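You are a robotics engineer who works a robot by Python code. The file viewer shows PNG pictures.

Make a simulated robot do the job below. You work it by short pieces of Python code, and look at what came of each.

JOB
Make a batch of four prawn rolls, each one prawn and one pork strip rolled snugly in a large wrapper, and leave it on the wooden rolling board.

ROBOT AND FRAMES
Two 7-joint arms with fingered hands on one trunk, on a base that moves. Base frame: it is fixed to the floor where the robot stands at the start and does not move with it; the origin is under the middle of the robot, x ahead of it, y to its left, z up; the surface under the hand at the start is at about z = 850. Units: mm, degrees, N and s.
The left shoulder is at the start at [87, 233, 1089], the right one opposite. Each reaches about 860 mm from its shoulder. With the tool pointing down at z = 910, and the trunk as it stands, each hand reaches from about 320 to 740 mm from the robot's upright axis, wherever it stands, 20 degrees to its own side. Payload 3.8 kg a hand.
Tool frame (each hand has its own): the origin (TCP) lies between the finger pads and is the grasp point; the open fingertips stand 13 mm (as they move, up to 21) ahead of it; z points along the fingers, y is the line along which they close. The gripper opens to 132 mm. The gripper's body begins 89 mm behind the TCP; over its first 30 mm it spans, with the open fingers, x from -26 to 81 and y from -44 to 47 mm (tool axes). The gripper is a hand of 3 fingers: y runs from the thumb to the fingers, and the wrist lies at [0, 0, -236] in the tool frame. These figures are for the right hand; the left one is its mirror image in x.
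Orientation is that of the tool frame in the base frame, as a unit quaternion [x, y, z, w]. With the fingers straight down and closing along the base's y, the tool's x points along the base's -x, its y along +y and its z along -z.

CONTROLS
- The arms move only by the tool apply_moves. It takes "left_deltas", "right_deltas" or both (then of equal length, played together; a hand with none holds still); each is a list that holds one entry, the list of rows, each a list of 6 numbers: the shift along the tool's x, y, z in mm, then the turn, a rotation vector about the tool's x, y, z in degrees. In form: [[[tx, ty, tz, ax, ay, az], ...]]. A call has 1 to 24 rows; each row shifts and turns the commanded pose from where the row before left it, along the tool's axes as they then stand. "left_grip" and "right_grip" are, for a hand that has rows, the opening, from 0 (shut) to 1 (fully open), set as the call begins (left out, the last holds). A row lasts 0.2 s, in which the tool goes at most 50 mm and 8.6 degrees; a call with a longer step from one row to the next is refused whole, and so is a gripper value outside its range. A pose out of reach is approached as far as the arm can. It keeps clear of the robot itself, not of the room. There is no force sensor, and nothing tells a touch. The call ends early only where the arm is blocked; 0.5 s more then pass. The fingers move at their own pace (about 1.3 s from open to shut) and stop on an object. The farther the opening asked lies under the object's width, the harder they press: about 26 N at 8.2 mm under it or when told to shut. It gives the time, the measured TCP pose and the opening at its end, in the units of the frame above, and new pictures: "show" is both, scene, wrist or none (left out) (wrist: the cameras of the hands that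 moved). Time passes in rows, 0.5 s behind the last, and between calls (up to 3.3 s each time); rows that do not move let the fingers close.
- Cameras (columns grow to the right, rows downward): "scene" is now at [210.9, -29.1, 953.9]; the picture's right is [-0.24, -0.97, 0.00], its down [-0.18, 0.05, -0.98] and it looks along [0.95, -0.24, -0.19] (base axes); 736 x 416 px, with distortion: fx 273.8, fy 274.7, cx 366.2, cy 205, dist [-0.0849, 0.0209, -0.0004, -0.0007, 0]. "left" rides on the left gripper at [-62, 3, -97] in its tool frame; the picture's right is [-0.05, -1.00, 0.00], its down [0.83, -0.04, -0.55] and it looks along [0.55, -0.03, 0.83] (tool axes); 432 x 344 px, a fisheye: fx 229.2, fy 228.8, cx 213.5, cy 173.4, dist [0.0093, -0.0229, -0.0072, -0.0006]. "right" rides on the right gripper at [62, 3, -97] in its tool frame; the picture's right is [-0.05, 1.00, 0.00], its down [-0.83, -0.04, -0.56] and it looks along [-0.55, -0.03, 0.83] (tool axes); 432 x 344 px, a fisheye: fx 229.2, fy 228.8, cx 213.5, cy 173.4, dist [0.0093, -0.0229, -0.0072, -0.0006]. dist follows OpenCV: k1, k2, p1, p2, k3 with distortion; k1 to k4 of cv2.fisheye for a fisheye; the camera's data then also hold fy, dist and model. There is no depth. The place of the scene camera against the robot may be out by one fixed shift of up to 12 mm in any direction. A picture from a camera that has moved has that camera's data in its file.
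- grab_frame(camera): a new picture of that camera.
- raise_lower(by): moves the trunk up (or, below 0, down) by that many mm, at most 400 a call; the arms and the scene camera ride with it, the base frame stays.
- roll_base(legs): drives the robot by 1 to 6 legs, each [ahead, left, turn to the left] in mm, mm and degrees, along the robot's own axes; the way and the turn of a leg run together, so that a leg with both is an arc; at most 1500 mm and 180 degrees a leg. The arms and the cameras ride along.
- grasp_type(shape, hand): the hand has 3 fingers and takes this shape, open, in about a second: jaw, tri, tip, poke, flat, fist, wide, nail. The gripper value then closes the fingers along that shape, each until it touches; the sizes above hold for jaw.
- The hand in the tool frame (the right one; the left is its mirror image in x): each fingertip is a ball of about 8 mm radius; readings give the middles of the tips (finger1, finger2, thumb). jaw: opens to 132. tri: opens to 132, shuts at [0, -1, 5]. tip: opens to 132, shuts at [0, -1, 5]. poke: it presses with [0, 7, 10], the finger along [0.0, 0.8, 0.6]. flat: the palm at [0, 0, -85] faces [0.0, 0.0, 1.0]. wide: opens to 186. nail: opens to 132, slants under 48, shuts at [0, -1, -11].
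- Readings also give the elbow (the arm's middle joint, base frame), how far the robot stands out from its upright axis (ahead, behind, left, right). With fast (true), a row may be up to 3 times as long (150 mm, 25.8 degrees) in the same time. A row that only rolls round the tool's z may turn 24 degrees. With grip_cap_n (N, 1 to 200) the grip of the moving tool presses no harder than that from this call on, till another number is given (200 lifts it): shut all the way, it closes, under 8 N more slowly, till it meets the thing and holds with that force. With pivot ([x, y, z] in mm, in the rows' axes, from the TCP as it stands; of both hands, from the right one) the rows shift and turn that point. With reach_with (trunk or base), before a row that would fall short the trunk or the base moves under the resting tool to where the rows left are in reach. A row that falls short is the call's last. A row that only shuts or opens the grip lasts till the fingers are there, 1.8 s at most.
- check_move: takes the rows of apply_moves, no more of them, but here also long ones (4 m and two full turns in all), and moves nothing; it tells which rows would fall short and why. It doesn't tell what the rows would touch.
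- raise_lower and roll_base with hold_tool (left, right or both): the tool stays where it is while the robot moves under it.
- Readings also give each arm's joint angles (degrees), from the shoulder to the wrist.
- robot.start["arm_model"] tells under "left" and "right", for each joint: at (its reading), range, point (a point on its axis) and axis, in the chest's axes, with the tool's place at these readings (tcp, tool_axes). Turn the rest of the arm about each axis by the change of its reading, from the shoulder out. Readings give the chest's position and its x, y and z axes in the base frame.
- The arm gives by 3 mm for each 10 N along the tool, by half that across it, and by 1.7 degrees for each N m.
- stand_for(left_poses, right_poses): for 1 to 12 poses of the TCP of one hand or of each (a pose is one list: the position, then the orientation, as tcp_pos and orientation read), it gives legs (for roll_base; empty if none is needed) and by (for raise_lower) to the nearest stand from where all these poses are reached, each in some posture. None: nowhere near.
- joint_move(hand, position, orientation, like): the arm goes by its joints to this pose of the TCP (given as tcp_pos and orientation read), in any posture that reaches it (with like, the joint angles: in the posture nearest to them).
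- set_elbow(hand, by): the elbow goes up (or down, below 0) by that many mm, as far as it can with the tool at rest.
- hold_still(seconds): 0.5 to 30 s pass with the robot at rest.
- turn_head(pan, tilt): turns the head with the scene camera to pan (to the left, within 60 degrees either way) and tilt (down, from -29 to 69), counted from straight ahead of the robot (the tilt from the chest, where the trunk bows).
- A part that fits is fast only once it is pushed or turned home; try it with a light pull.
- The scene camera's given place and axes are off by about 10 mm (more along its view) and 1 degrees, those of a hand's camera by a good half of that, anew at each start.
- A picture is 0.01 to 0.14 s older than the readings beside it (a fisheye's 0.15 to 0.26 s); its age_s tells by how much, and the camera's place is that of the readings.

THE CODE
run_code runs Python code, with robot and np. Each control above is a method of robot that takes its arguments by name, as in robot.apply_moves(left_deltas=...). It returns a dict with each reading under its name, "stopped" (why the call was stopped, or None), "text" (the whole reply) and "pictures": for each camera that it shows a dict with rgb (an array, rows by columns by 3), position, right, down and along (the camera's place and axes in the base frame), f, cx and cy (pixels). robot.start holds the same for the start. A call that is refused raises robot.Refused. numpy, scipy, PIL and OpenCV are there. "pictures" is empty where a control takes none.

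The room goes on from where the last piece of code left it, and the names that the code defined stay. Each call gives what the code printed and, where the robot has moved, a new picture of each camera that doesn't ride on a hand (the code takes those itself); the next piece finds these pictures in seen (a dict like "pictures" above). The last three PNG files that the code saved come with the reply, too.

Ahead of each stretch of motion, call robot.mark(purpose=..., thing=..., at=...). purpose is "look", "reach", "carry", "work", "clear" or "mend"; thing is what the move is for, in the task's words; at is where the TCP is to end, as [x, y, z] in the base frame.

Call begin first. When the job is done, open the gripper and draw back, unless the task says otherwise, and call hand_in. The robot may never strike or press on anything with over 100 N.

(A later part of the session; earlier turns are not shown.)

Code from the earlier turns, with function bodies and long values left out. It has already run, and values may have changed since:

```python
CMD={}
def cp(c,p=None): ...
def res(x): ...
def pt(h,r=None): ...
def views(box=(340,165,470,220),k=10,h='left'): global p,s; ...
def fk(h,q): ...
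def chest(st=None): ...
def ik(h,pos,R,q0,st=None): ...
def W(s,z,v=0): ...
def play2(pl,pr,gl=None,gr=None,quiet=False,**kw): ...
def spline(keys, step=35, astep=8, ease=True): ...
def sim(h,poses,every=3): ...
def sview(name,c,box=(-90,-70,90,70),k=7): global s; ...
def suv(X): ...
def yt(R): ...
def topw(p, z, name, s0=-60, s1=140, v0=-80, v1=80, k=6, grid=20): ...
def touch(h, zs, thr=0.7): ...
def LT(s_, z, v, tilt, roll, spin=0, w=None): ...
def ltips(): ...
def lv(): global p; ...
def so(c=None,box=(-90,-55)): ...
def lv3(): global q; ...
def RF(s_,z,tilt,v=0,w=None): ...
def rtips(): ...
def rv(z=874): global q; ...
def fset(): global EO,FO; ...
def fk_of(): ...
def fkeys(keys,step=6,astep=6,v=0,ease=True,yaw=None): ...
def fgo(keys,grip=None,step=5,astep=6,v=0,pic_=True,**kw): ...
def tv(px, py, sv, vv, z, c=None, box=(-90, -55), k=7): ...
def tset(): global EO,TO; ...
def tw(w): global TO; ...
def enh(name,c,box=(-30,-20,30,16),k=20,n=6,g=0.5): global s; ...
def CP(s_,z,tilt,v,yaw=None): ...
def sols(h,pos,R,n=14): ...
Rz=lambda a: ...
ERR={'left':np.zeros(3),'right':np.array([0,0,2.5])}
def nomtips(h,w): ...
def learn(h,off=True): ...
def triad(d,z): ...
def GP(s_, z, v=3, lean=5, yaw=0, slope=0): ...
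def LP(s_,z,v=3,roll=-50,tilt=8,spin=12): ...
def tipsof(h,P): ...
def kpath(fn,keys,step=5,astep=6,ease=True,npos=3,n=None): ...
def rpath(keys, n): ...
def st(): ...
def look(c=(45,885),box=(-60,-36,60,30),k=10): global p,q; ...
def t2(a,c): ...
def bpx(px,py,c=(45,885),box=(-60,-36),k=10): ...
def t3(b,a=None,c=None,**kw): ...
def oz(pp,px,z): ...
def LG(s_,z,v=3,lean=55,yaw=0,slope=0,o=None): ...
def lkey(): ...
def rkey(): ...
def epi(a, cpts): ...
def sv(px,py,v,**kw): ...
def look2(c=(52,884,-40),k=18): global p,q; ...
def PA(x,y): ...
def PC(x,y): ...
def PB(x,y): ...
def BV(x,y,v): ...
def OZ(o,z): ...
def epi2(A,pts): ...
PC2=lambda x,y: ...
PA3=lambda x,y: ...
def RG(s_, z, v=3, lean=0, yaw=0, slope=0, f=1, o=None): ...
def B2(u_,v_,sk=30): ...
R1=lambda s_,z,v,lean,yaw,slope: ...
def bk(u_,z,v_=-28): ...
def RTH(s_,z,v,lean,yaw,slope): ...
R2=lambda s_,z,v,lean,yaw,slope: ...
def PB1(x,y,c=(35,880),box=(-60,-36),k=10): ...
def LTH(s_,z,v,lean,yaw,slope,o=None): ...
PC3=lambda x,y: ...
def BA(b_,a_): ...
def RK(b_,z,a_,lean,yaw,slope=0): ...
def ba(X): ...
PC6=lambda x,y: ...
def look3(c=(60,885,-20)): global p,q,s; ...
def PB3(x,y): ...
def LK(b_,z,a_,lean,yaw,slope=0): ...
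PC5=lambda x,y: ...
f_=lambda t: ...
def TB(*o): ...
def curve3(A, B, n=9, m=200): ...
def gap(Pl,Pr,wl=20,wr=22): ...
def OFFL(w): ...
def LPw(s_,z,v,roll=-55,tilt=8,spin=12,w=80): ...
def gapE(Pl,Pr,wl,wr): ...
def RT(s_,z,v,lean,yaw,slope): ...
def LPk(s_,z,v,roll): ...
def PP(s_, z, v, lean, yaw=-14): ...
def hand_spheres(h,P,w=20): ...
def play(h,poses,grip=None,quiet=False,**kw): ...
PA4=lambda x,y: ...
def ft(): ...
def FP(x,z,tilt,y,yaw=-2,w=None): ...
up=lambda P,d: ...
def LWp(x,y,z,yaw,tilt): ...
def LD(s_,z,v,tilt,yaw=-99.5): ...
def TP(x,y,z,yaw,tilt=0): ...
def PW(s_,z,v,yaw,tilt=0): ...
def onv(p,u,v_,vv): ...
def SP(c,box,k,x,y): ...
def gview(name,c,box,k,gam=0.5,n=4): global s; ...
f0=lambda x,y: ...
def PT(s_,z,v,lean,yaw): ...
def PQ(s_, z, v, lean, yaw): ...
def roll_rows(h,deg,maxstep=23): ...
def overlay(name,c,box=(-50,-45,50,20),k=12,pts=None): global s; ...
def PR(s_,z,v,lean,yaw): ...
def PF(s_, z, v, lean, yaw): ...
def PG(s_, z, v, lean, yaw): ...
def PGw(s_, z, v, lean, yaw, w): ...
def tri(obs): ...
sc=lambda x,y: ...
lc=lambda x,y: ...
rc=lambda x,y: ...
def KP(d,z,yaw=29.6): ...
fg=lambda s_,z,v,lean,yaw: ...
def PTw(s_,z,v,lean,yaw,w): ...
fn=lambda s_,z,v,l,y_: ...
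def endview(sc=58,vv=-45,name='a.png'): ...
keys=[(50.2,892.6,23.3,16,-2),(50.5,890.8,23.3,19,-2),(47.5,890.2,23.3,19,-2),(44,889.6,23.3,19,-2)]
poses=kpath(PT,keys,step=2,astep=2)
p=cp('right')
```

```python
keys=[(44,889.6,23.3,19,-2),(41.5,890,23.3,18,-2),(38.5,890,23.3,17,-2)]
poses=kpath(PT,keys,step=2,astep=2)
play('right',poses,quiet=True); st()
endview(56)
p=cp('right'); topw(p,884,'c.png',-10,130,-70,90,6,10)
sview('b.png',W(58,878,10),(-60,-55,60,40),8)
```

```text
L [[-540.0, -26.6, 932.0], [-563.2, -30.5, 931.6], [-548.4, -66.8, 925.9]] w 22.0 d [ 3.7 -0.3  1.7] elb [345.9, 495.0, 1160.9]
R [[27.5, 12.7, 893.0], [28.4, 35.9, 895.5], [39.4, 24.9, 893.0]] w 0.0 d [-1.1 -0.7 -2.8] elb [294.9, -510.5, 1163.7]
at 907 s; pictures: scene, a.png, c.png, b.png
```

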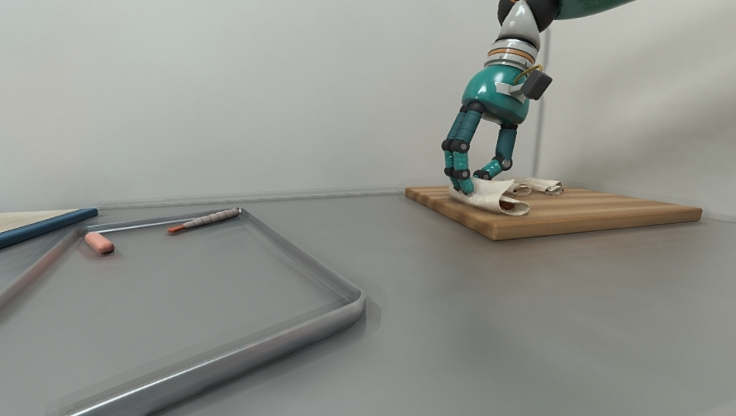

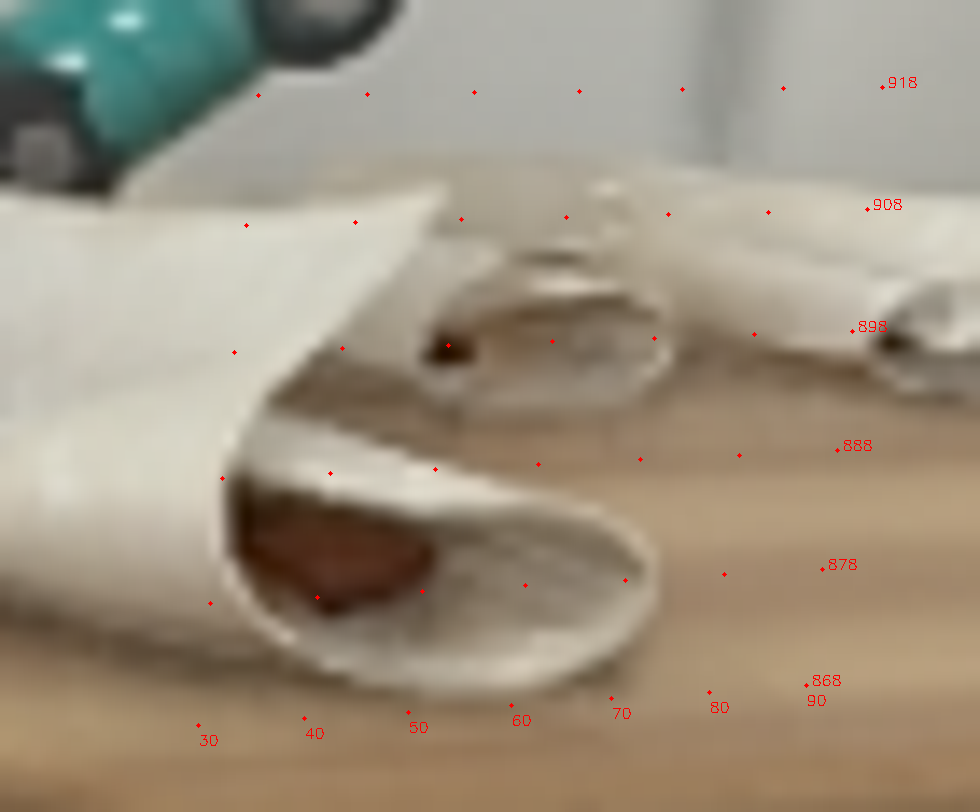

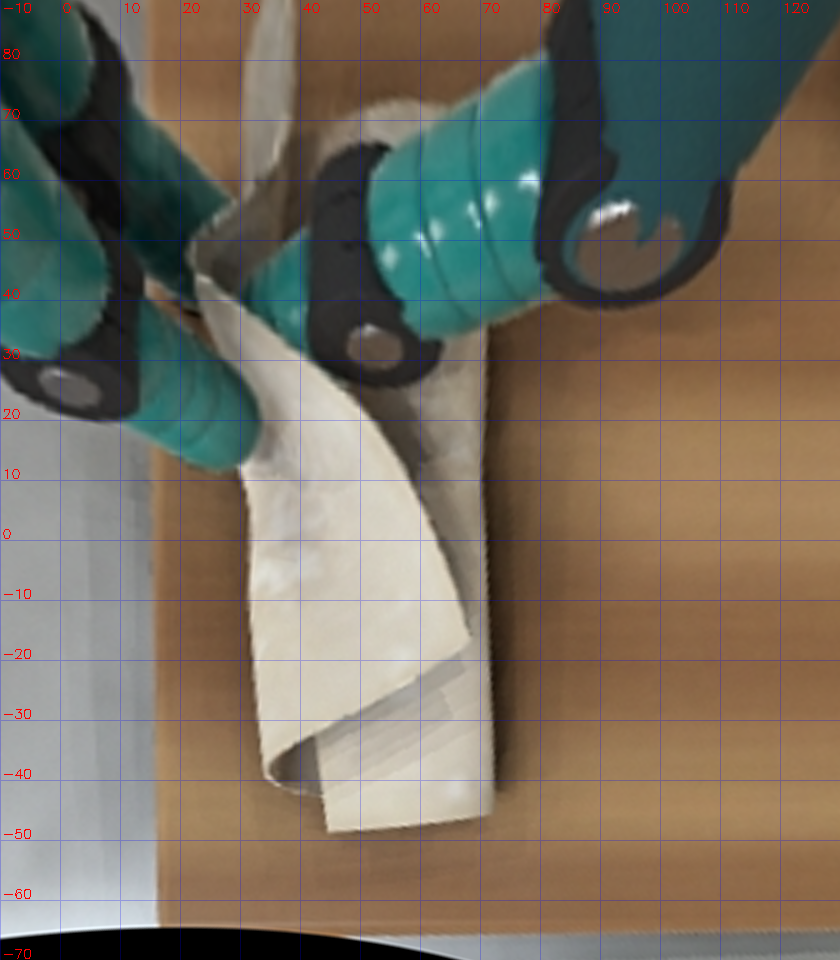

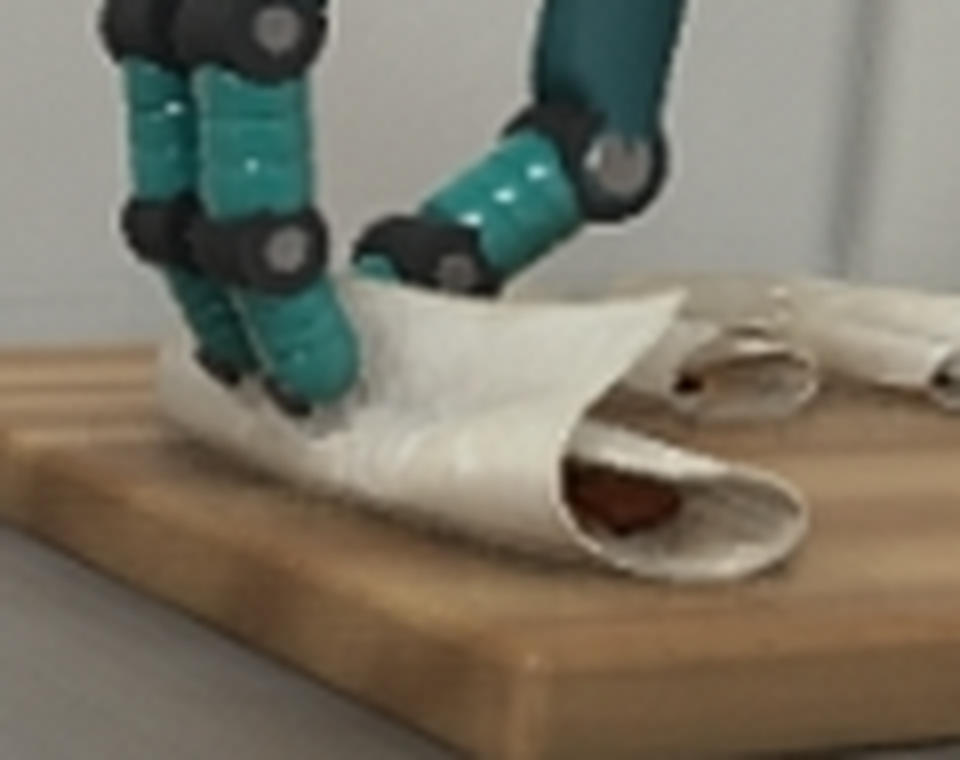

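```python
ERR['right']=np.array([-1.1,-0.5,-1.3])
keys=[(39.4,892,24.5,17,-2),(39.5,895.5,24.5,16,-1),(40,898,24.5,12,1)]
poses=kpath(PT,keys,step=2.2,astep=3)
play('right',poses+[poses[-1]],quiet=True); st()
endview(56)
p=cp('right'); topw(p,884,'c.png',-10,130,-70,90,6,10)
sview('b.png',W(58,878,10),(-60,-55,60,40),8)
```

```text
L [[-539.8, -26.5, 932.1], [-563.0, -30.5, 931.7], [-548.2, -66.8, 926.0]] w 22.0 d [ 3.7 -0.1  1.6] elb [346.4, 490.7, 1163.0]
R [[30.8, 14.5, 901.7], [30.7, 38.2, 902.8], [42.5, 27.9, 901.3]] w 0.0 d [-2.9  1.4 -3.4] elb [306.1, -503.7, 1174.6]
at 908 s; pictures: scene, a.png, c.png, b.png
```

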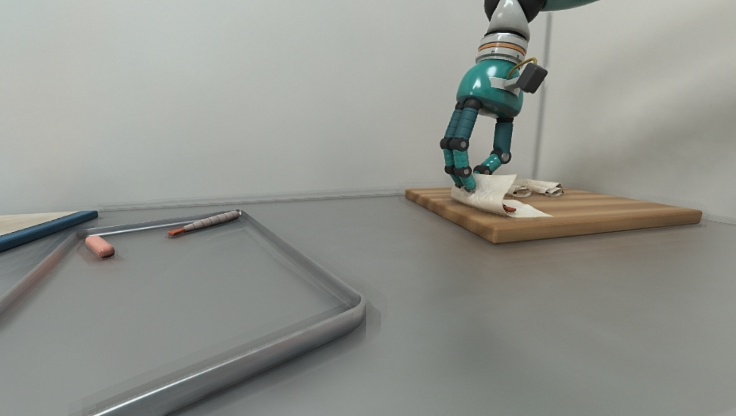

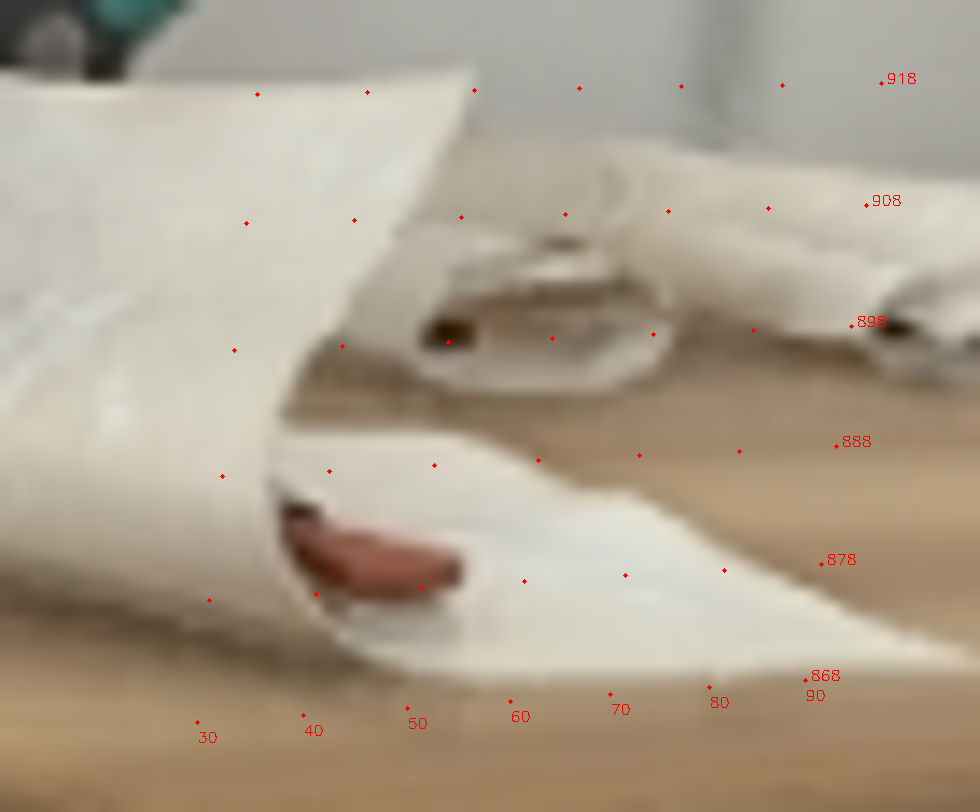

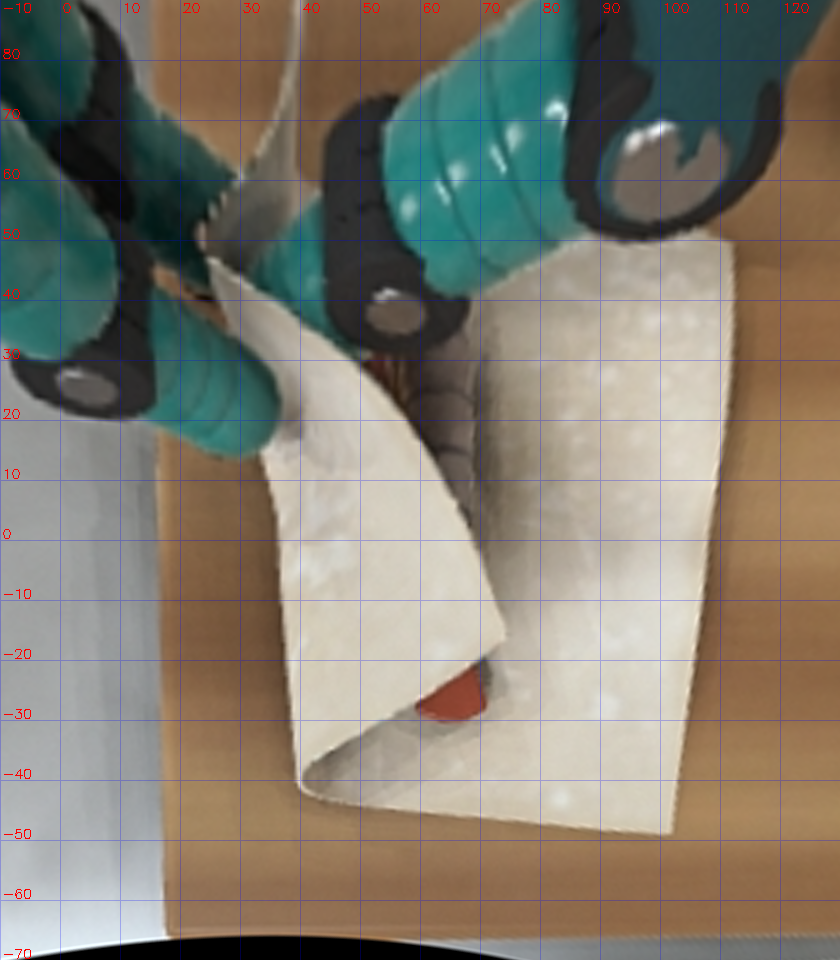

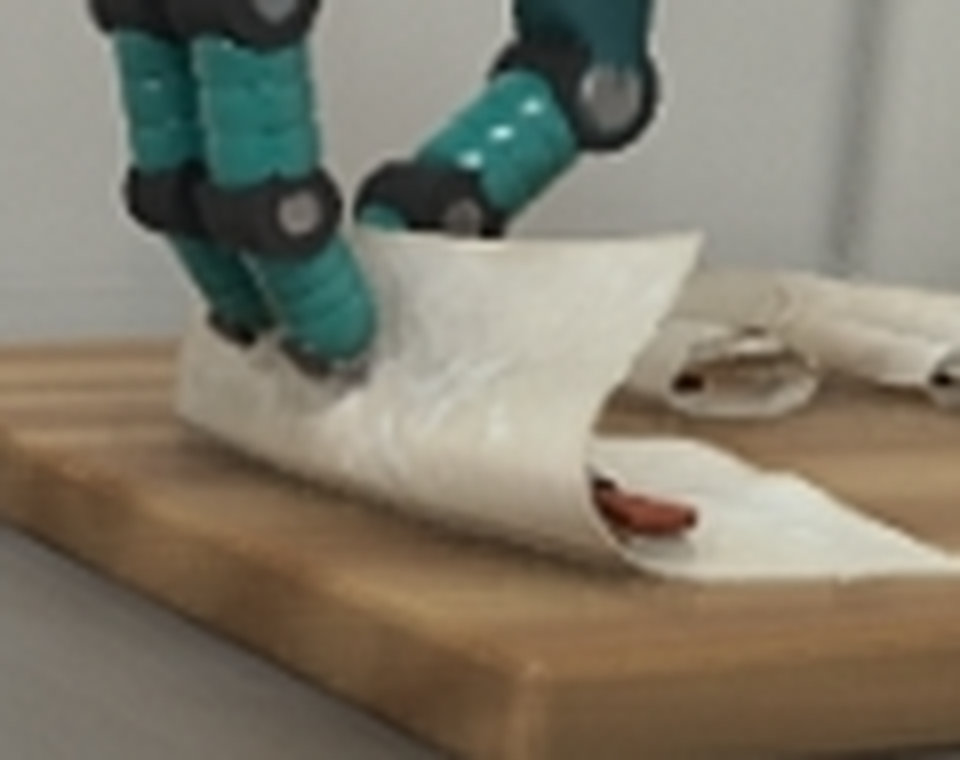

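```python
learn('right',False)
p0,R0=CMD['right']
tgt=PP(42,926,20,3,-2)
robot.mark(purpose='mend',thing='fillings of the third roll',at=list(tgt[0]))
keys=[(36.5,901.8,27,12,1),(32,902,26,8,0),(31,912,24,5,-1),(38,926,21,3,-2)]
poses=kpath(PP,keys,step=6,astep=4)
play('right',poses+[poses[-1]]*2,grip=36/132,grip_cap_n=200,quiet=True); learn('right'); st()
p=cp('right'); topw(p,870,'c.png',-25,135,-70,100,5,10); topw(p,877,'a.png',-25,135,-70,100,5,10)
sview('b.png',W(58,878,10),(-70,-60,70,50),7)
```

```text
L [[-539.9, -26.6, 932.0], [-563.1, -30.5, 931.6], [-548.3, -66.8, 925.9]] w 22.0 d [ 3.7 -0.2  1.7] elb [346.4, 490.7, 1163.0]
R [[11.5, 9.2, 925.0], [11.5, 33.3, 924.2], [64.3, 19.3, 923.1]] w 36.0 d [-2.6  1.2 -1.1] elb [317.8, -491.4, 1188.4]
at 910 s; pictures: scene, c.png, a.png, b.png
```

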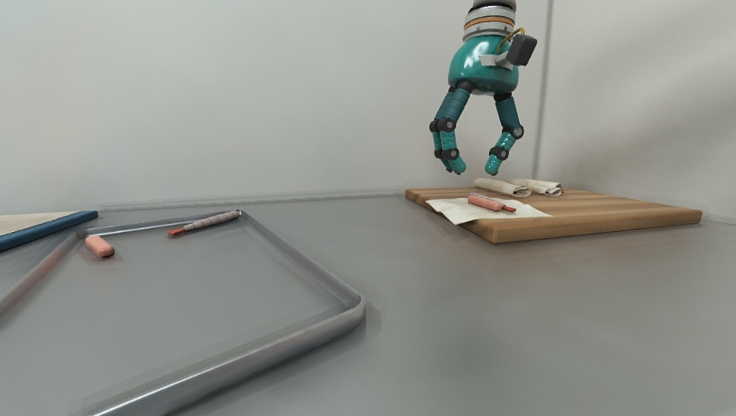

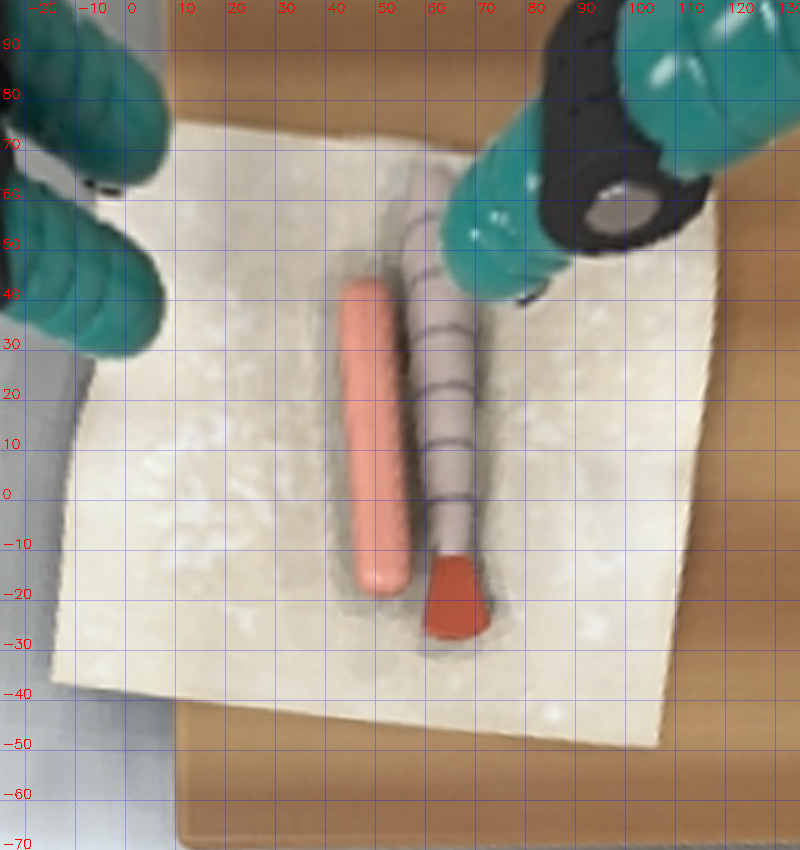

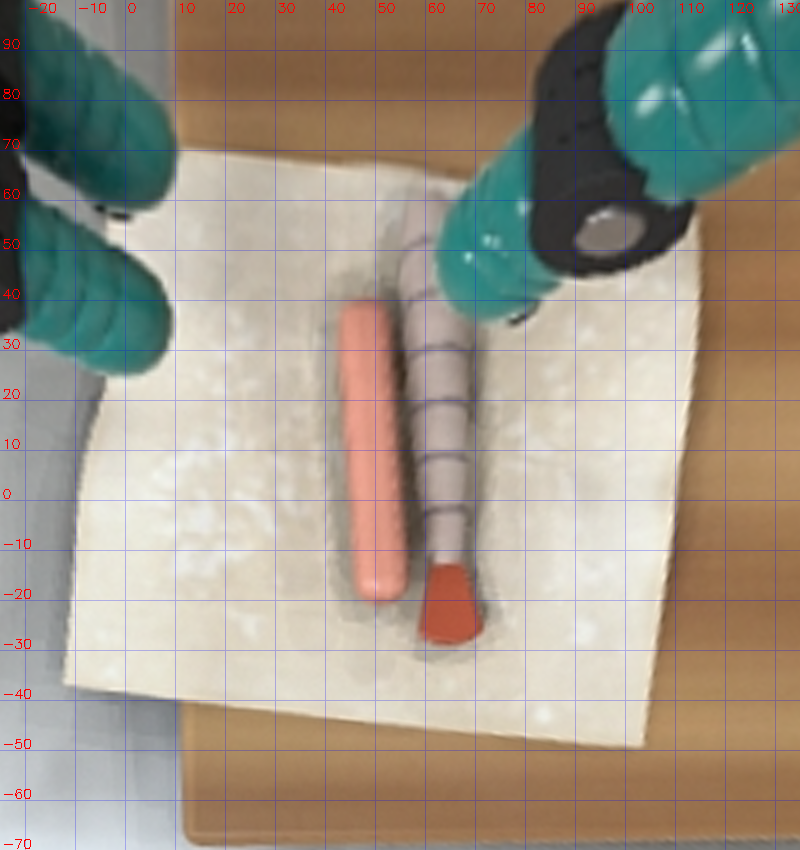

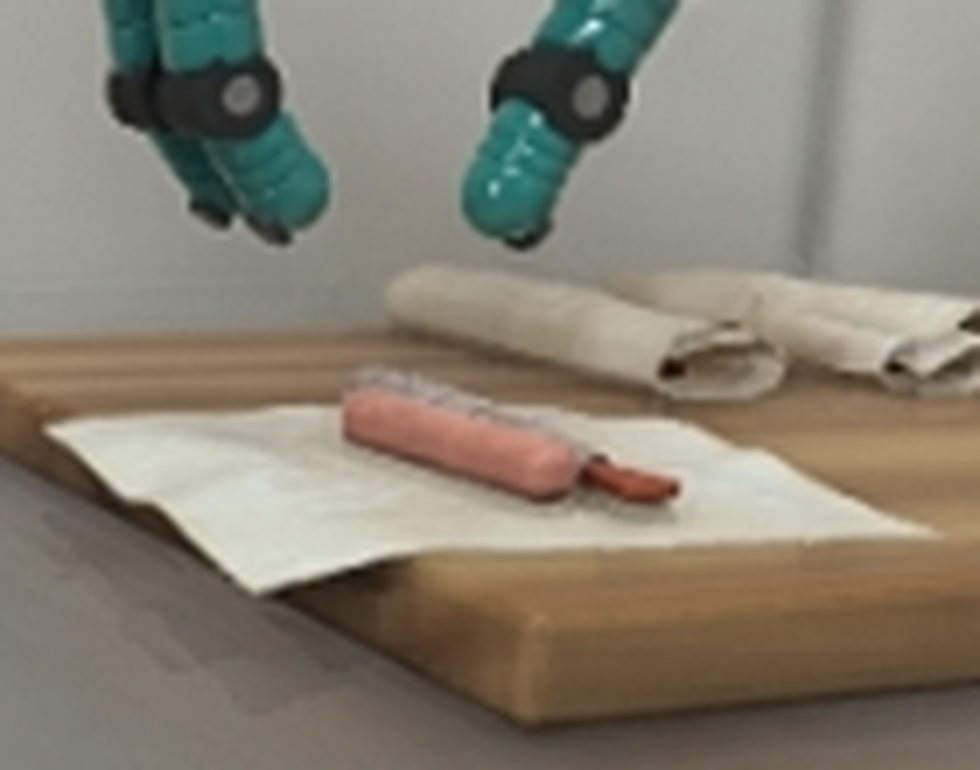

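```python
keys=[(38,924,20,3,-2),(52,908,16,1,2),(56.3,890,15,0,3),(56.3,881,15,0,3)]
poses=kpath(PP,keys,step=11,astep=4)
robot.mark(purpose='mend',thing='prawn and pork strip of the third roll',at=list(poses[-1][0]))
play('right',poses,quiet=True); st(); 
p=cp('right'); topw(p,877,'a.png',-25,135,-70,100,5,10)
sview('b.png',W(58,878,10),(-70,-60,70,50),7)
```

```text
L [[-539.9, -26.6, 931.9], [-563.1, -30.5, 931.5], [-548.3, -66.8, 925.8]] w 22.0 d [ 3.7 -0.2  1.8] elb [346.4, 490.7, 1163.0]
R [[30.1, -0.9, 881.4], [28.1, 23.1, 880.6], [81.8, 13.7, 882.6]] w 36.0 d [-0.6 -0.2 -1.7] elb [317.2, -496.6, 1180.4]
at 912 s; pictures: scene, a.png, b.png
```

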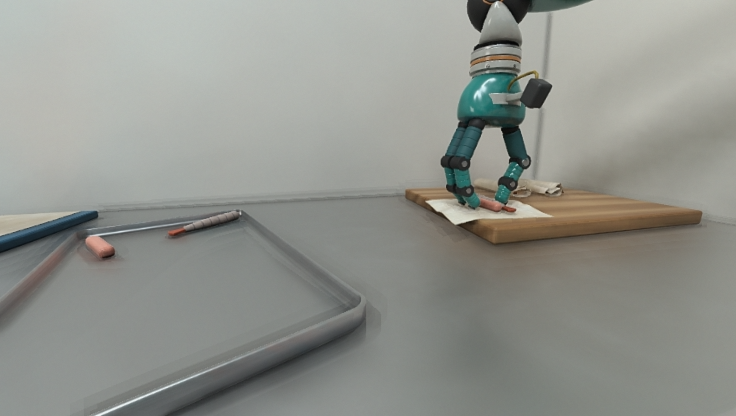

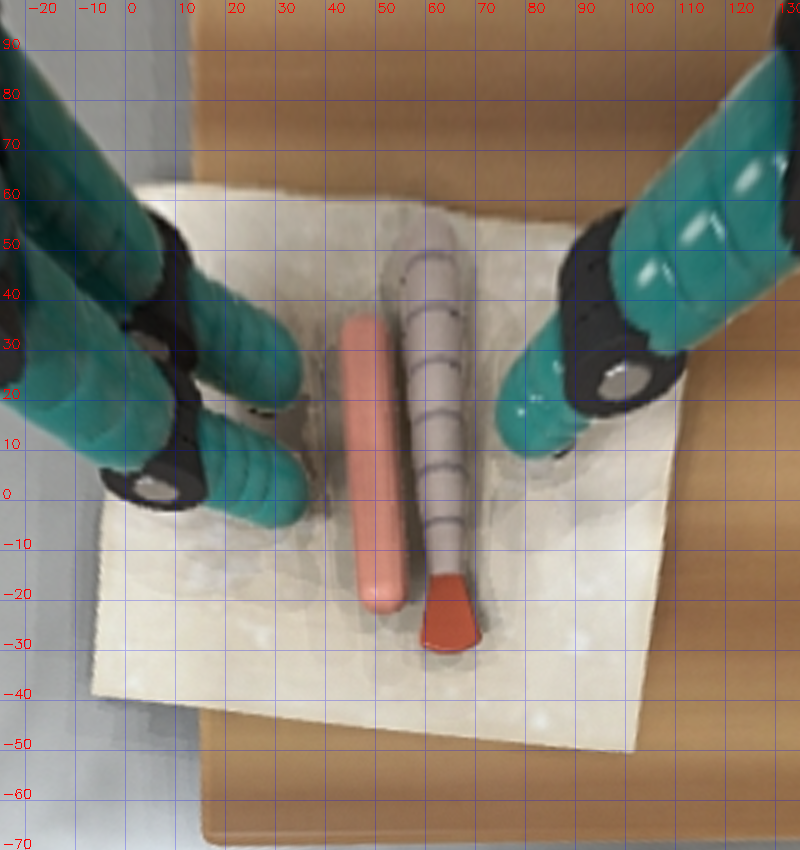

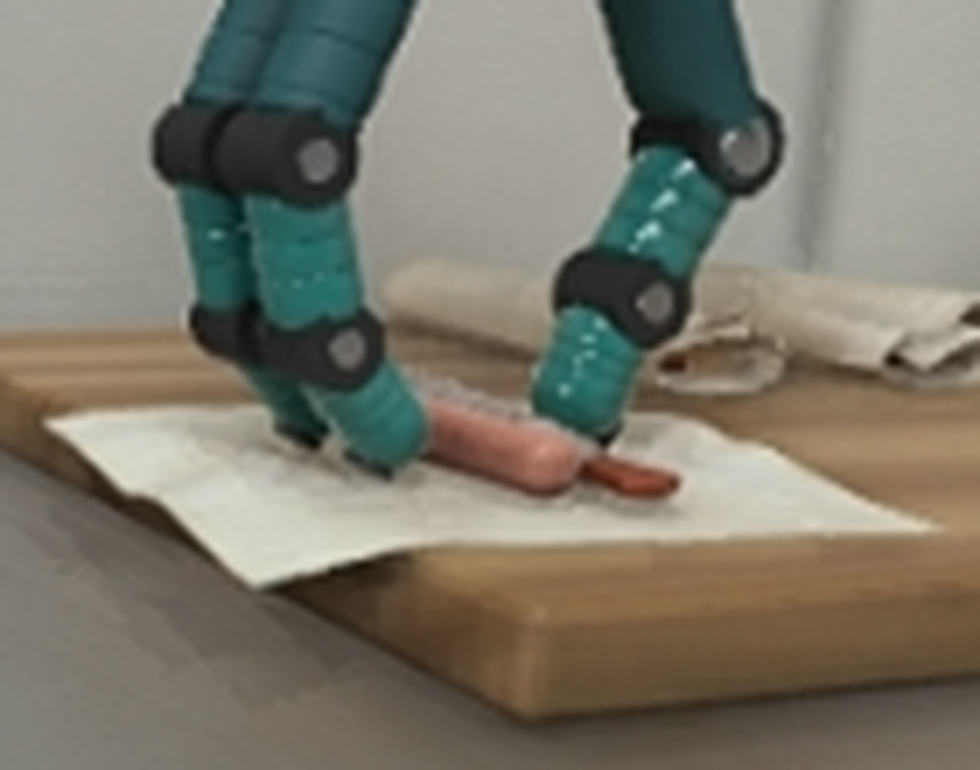

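```python
poses=[PP(*k) for k in [(56.5,880.7,15,0.7,3),(57,880.3,15,1.5,3),(57,880.3,15,1.5,3),(57,880.3,15,1.5,3)]]
play('right',poses,grip=18/132,grip_cap_n=2,quiet=True); st()
p=cp('right'); topw(p,877,'a.png',-25,135,-70,100,5,10)
poses=[PP(*k) for k in [(57,881.5,15,1.5,3),(55.5,882.3,14.5,1.5,1),(52.5,882.3,13.5,1.5,-3),(50.3,882.3,12.5,1.5,-6),(50,882,12.5,1.5,-6.5)]]
play('right',poses,quiet=True); st()
p=cp('right'); topw(p,874,'c.png',-25,135,-70,100,5,10)
sview('b.png',W(58,878,10),(-70,-60,70,50),7)
```

```text
L [[-540.0, -26.6, 932.0], [-563.2, -30.5, 931.6], [-548.4, -66.8, 925.9]] w 22.0 d [ 3.7 -0.3  1.7] elb [346.4, 490.7, 1163.0]
R [[36.2, 1.1, 882.0], [36.1, 24.9, 882.4], [72.3, 14.6, 882.9]] w 21.5 d [-1.6 -1.3 -3. ] elb [316.0, -498.9, 1176.6]
L [[-539.9, -26.6, 932.0], [-563.1, -30.5, 931.6], [-548.3, -66.8, 925.9]] w 22.0 d [ 3.7 -0.2  1.7] elb [346.4, 490.7, 1163.0]
R [[31.1, 2.1, 883.6], [33.3, 25.6, 884.1], [68.1, 10.1, 883.6]] w 19.5 d [-1.8  0.7 -2.7] elb [315.4, -501.0, 1179.4]
at 915 s; pictures: scene, a.png, c.png, b.png
```

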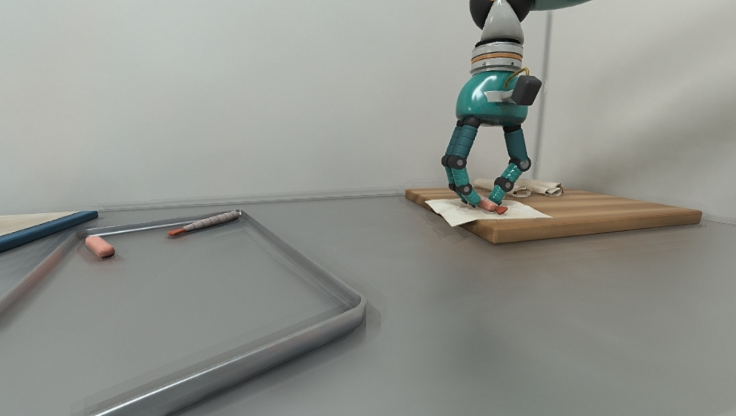

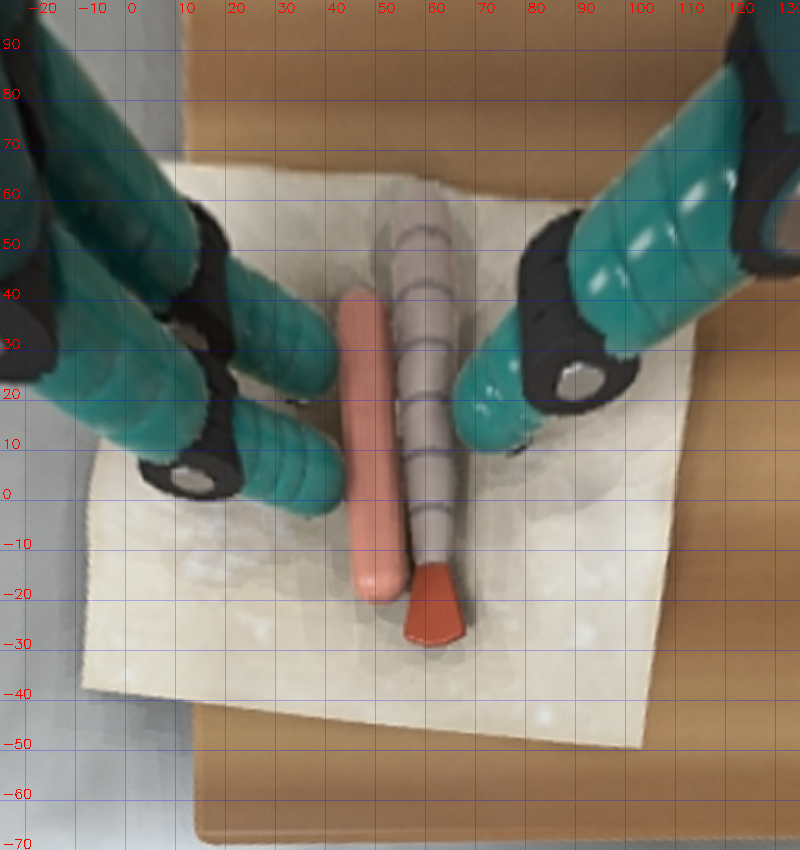

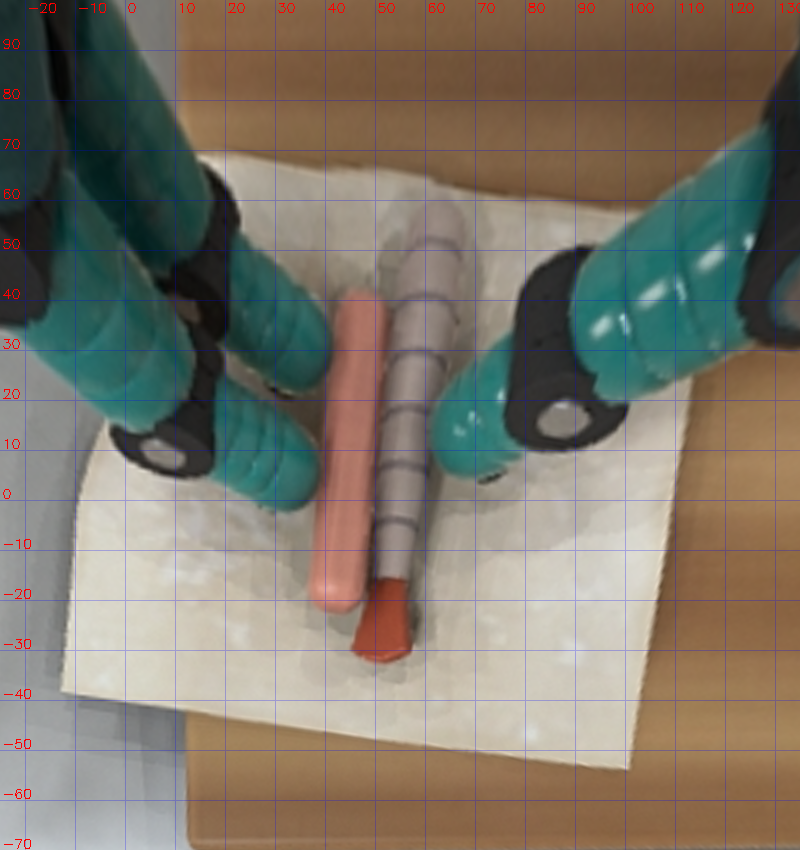

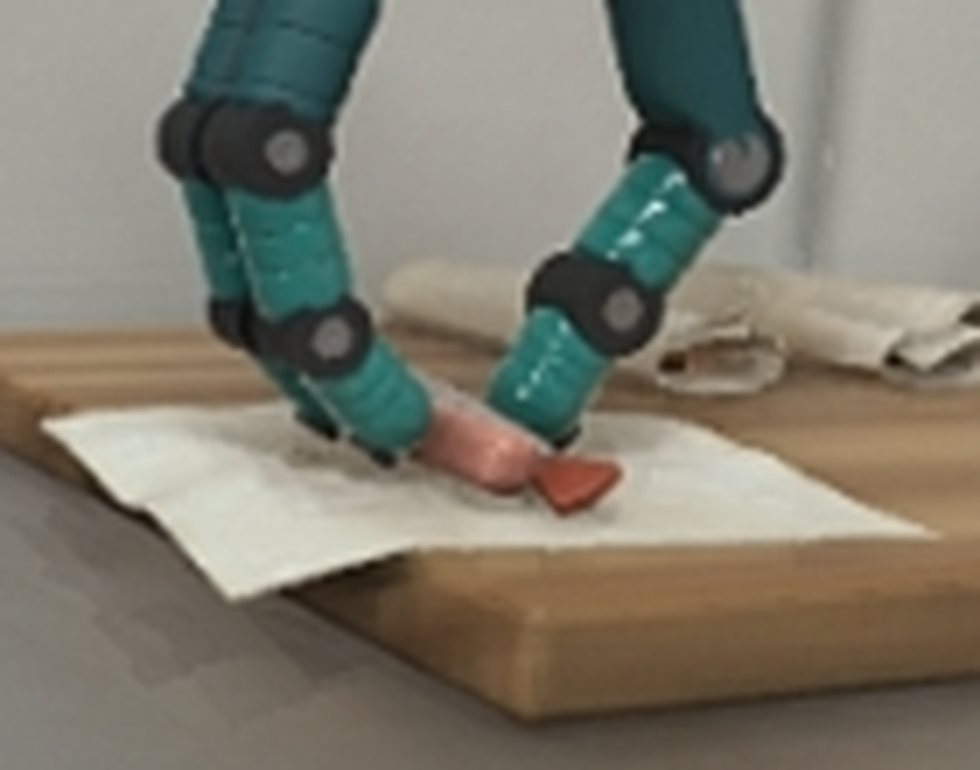

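```python
poses=[PP(*k) for k in [(49,882.5,11.5,1.5,-7),(47.5,882.3,10.5,1.5,-8),(47.3,881,10.3,1.5,-8),(47.3,880.2,10.3,1.5,-8)]]
play('right',poses,quiet=True); st()
poses=[PP(*k) for k in [(47.3,880.5,10.3,1.5,-8),(47.3,882,10.3,1.5,-8),(46.5,888,10.5,1,-8),(44,897,11,-1,-8),(38,906,12,-6,-8)]]
robot.mark(purpose='reach',thing='edge of the third wrapper',at=list(PGw(-9,868.5,16,-30,-7,19)[0]))
play('right',poses+[poses[-1]],grip=32/132,grip_cap_n=200,quiet=True); learn('right'); st()
p=cp('right'); topw(p,868,'c.png',-25,135,-70,100,5,10); topw(p,876,'a.png',-25,135,-70,100,5,10)
sview('b.png',W(30,878,10),(-70,-50,90,50),7)
```

```text
L [[-540.0, -26.6, 932.0], [-563.2, -30.5, 931.6], [-548.4, -66.8, 925.9]] w 22.0 d [ 3.7 -0.3  1.7] elb [346.4, 490.7, 1163.0]
R [[27.3, 0.2, 881.9], [30.1, 23.7, 882.4], [63.0, 6.8, 881.5]] w 18.8 d [-1.9 -0.1 -2.8] elb [313.2, -497.0, 1177.3]
L [[-539.6, -26.5, 932.0], [-562.8, -30.4, 931.7], [-548.0, -66.8, 926.1]] w 22.0 d [3.7 0.1 1.6] elb [346.4, 490.7, 1163.0]
R [[11.6, 0.8, 904.2], [15.2, 24.4, 903.5], [61.6, 6.3, 909.9]] w 31.9 d [ 0.3  0.3 -2.3] elb [336.4, -473.8, 1190.7]
at 917 s; pictures: scene, c.png, a.png, b.png
```

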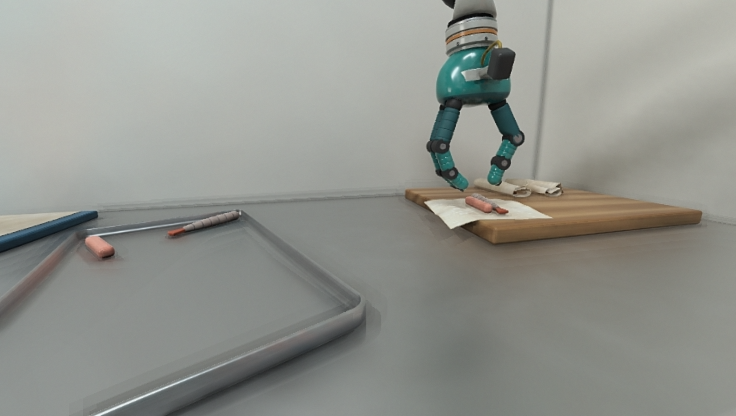

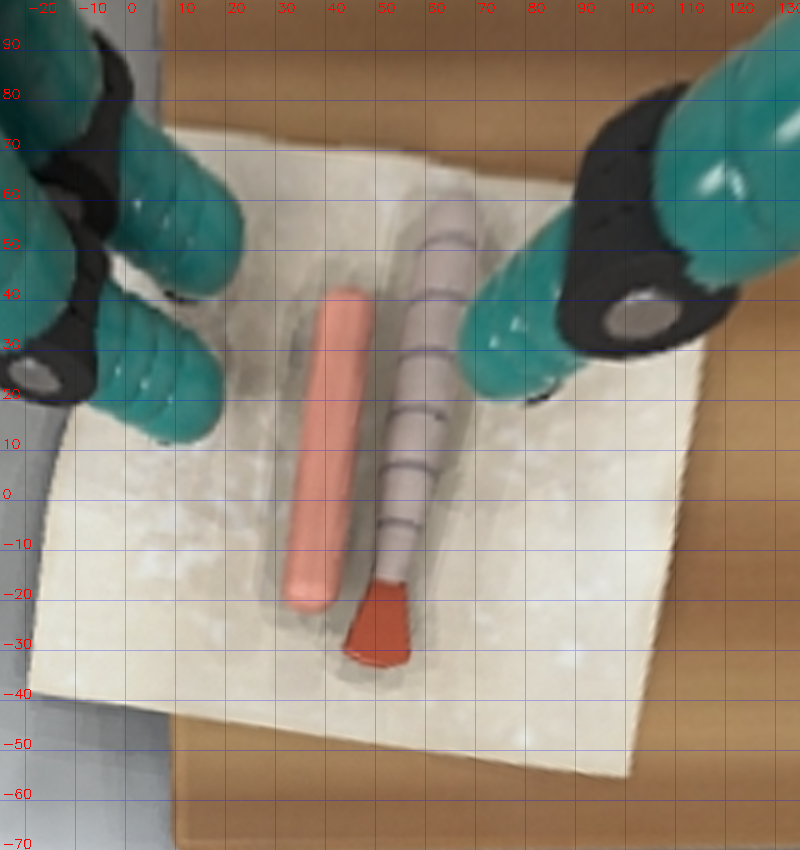

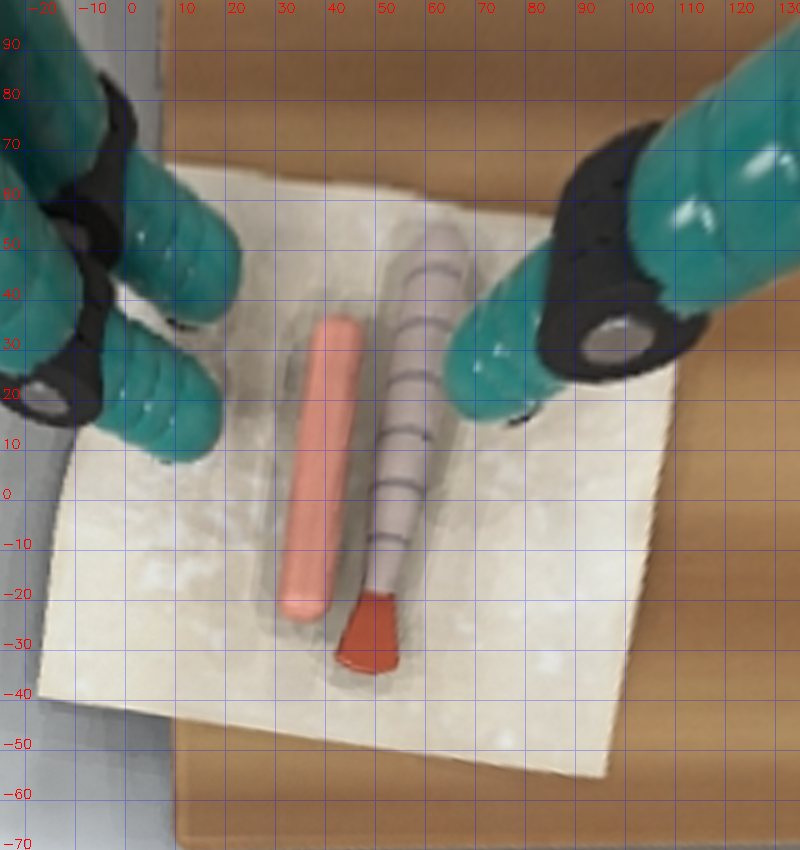

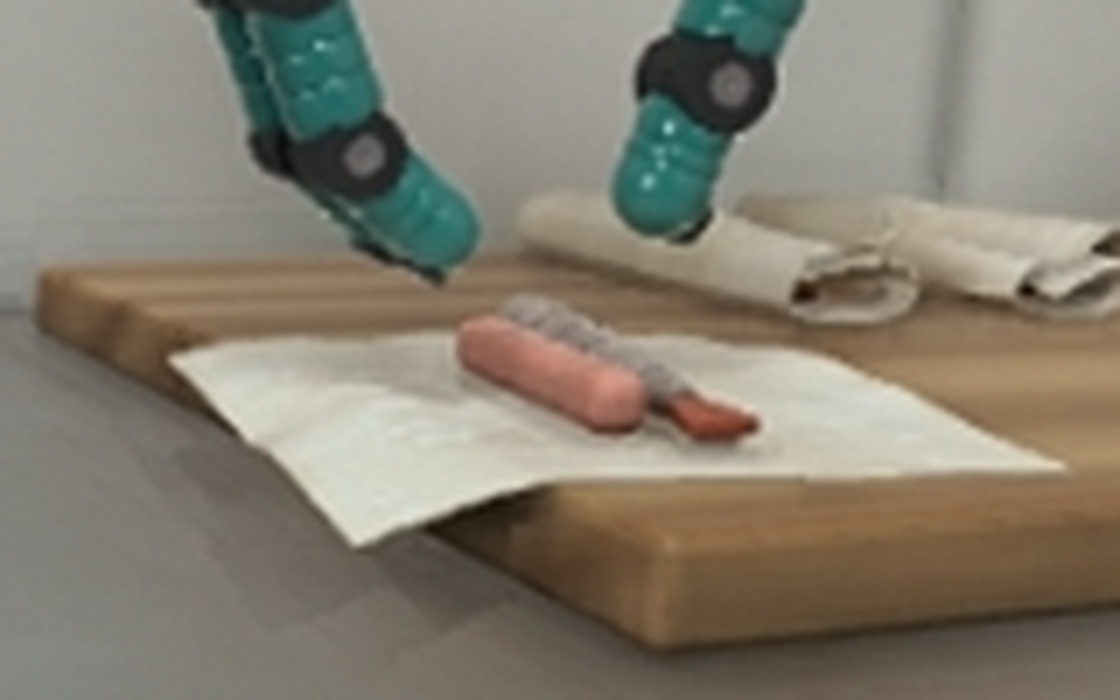

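```python
fn=lambda s_,z,v,l,y_: PGw(s_,z,v,l,y_,19)
T,R=CMD['right']; F=suv(T-ERR['right']+R.apply([0,8.3+9.5,5])); print(F)
keys=[(F[0],F[2],F[1],-6,-8),(19,897,14,-17,-8),(19,886,15,-24,-8)]
poses=kpath(fn,keys,step=7,astep=6)
robot.mark(purpose='work',thing='third wrapper (slide it back on the board)',at=list(fn(25,879,15,-24,-2)[0]))
play('right',poses+[poses[-1]],grip=19/132,quiet=True); learn('right'); st()
poses=[fn(*k) for k in [(19,882.5,15,-24,-8),(19,879.2,15,-24,-8),(19.5,878.8,15,-24,-7.5),(22,878.8,15,-24,-5),(25,878.8,15,-24,-2.5),(26,879,15,-24,-1.5)]]
play('right',poses,quiet=True); st()
p=cp('right'); topw(p,868,'c.png',-25,135,-70,100,5,10)
sview('b.png',W(30,878,10),(-70,-50,90,50),7)
```

```text
[ 19.7  11.5 904.8]
L [[-539.8, -26.5, 932.0], [-563.0, -30.5, 931.6], [-548.2, -66.8, 925.9]] w 22.0 d [ 3.7 -0.1  1.7] elb [348.0, 491.9, 1164.2]
R [[17.4, 2.9, 886.0], [21.4, 27.8, 885.3], [52.6, 10.7, 902.0]] w 19.1 d [-0.3  0.3 -2. ] elb [387.6, -422.0, 1193.6]
L [[-540.0, -26.6, 932.2], [-563.2, -30.5, 931.8], [-548.4, -66.8, 926.1]] w 22.0 d [ 3.7 -0.3  1.5] elb [345.3, 492.0, 1163.7]
R [[27.6, 2.6, 879.7], [28.1, 27.4, 878.9], [60.9, 13.9, 895.6]] w 18.5 d [-0.2  1.2 -2.4] elb [384.7, -426.5, 1191.9]
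at 921 s; pictures: scene, c.png, b.png
```

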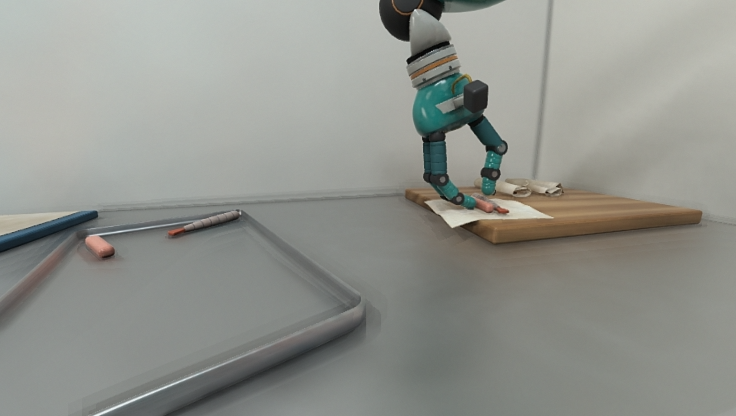

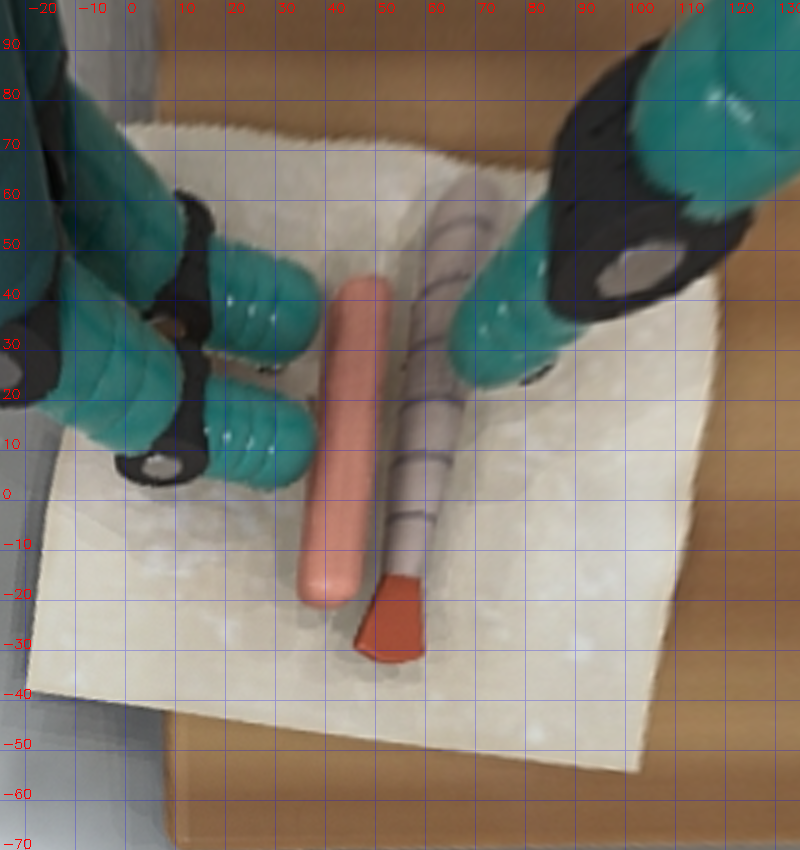

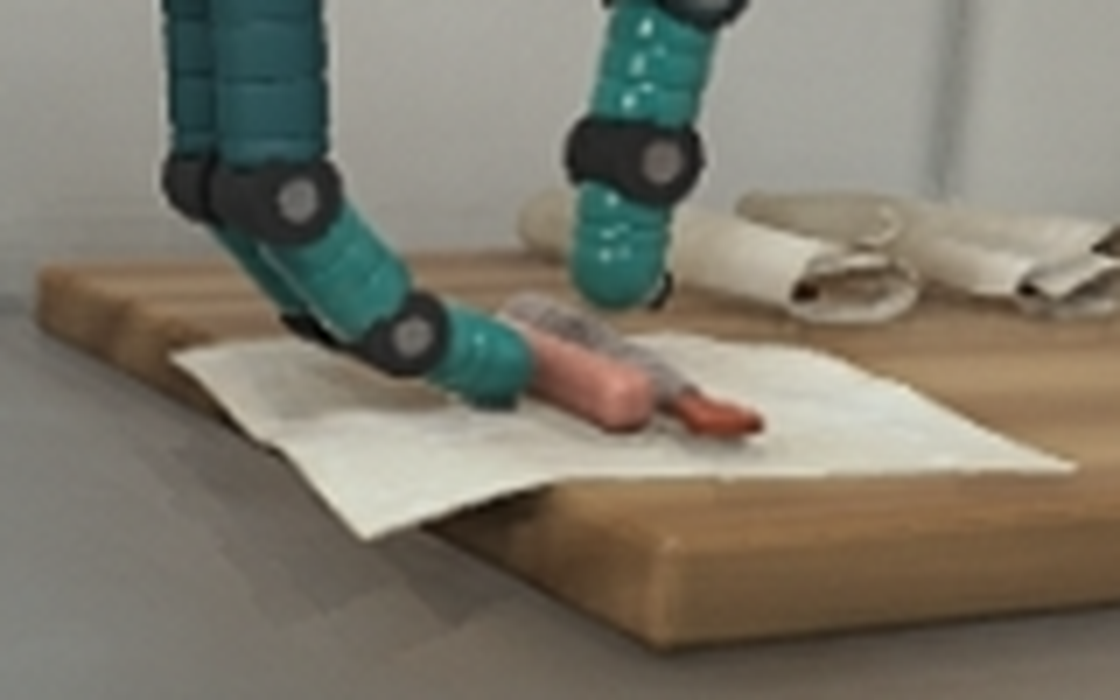

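```python
poses=[fn(*k) for k in [(25.5,877.6,15,-24,-1.5),(25.5,877,15,-24,-1.5),(27.5,877,15,-24,-0.5),(30,877,15,-24,1),(31,877.2,15,-24,2)]]
play('right',poses,quiet=True); st()
p=cp('right'); topw(p,868,'c.png',-25,135,-70,100,5,10)
sview('b.png',W(30,878,10),(-70,-50,90,50),7)
```

```text
L [[-540.1, -26.8, 931.9], [-563.2, -30.7, 931.5], [-548.4, -67.1, 925.8]] w 22.0 d [ 3.9 -0.4  1.8] elb [345.3, 492.0, 1163.7]
R [[32.3, 4.2, 878.5], [31.3, 29.0, 877.7], [65.0, 17.4, 894.2]] w 18.1 d [-1.8  0.5 -2.9] elb [377.2, -434.7, 1192.9]
at 922 s; pictures: scene, c.png, b.png
```

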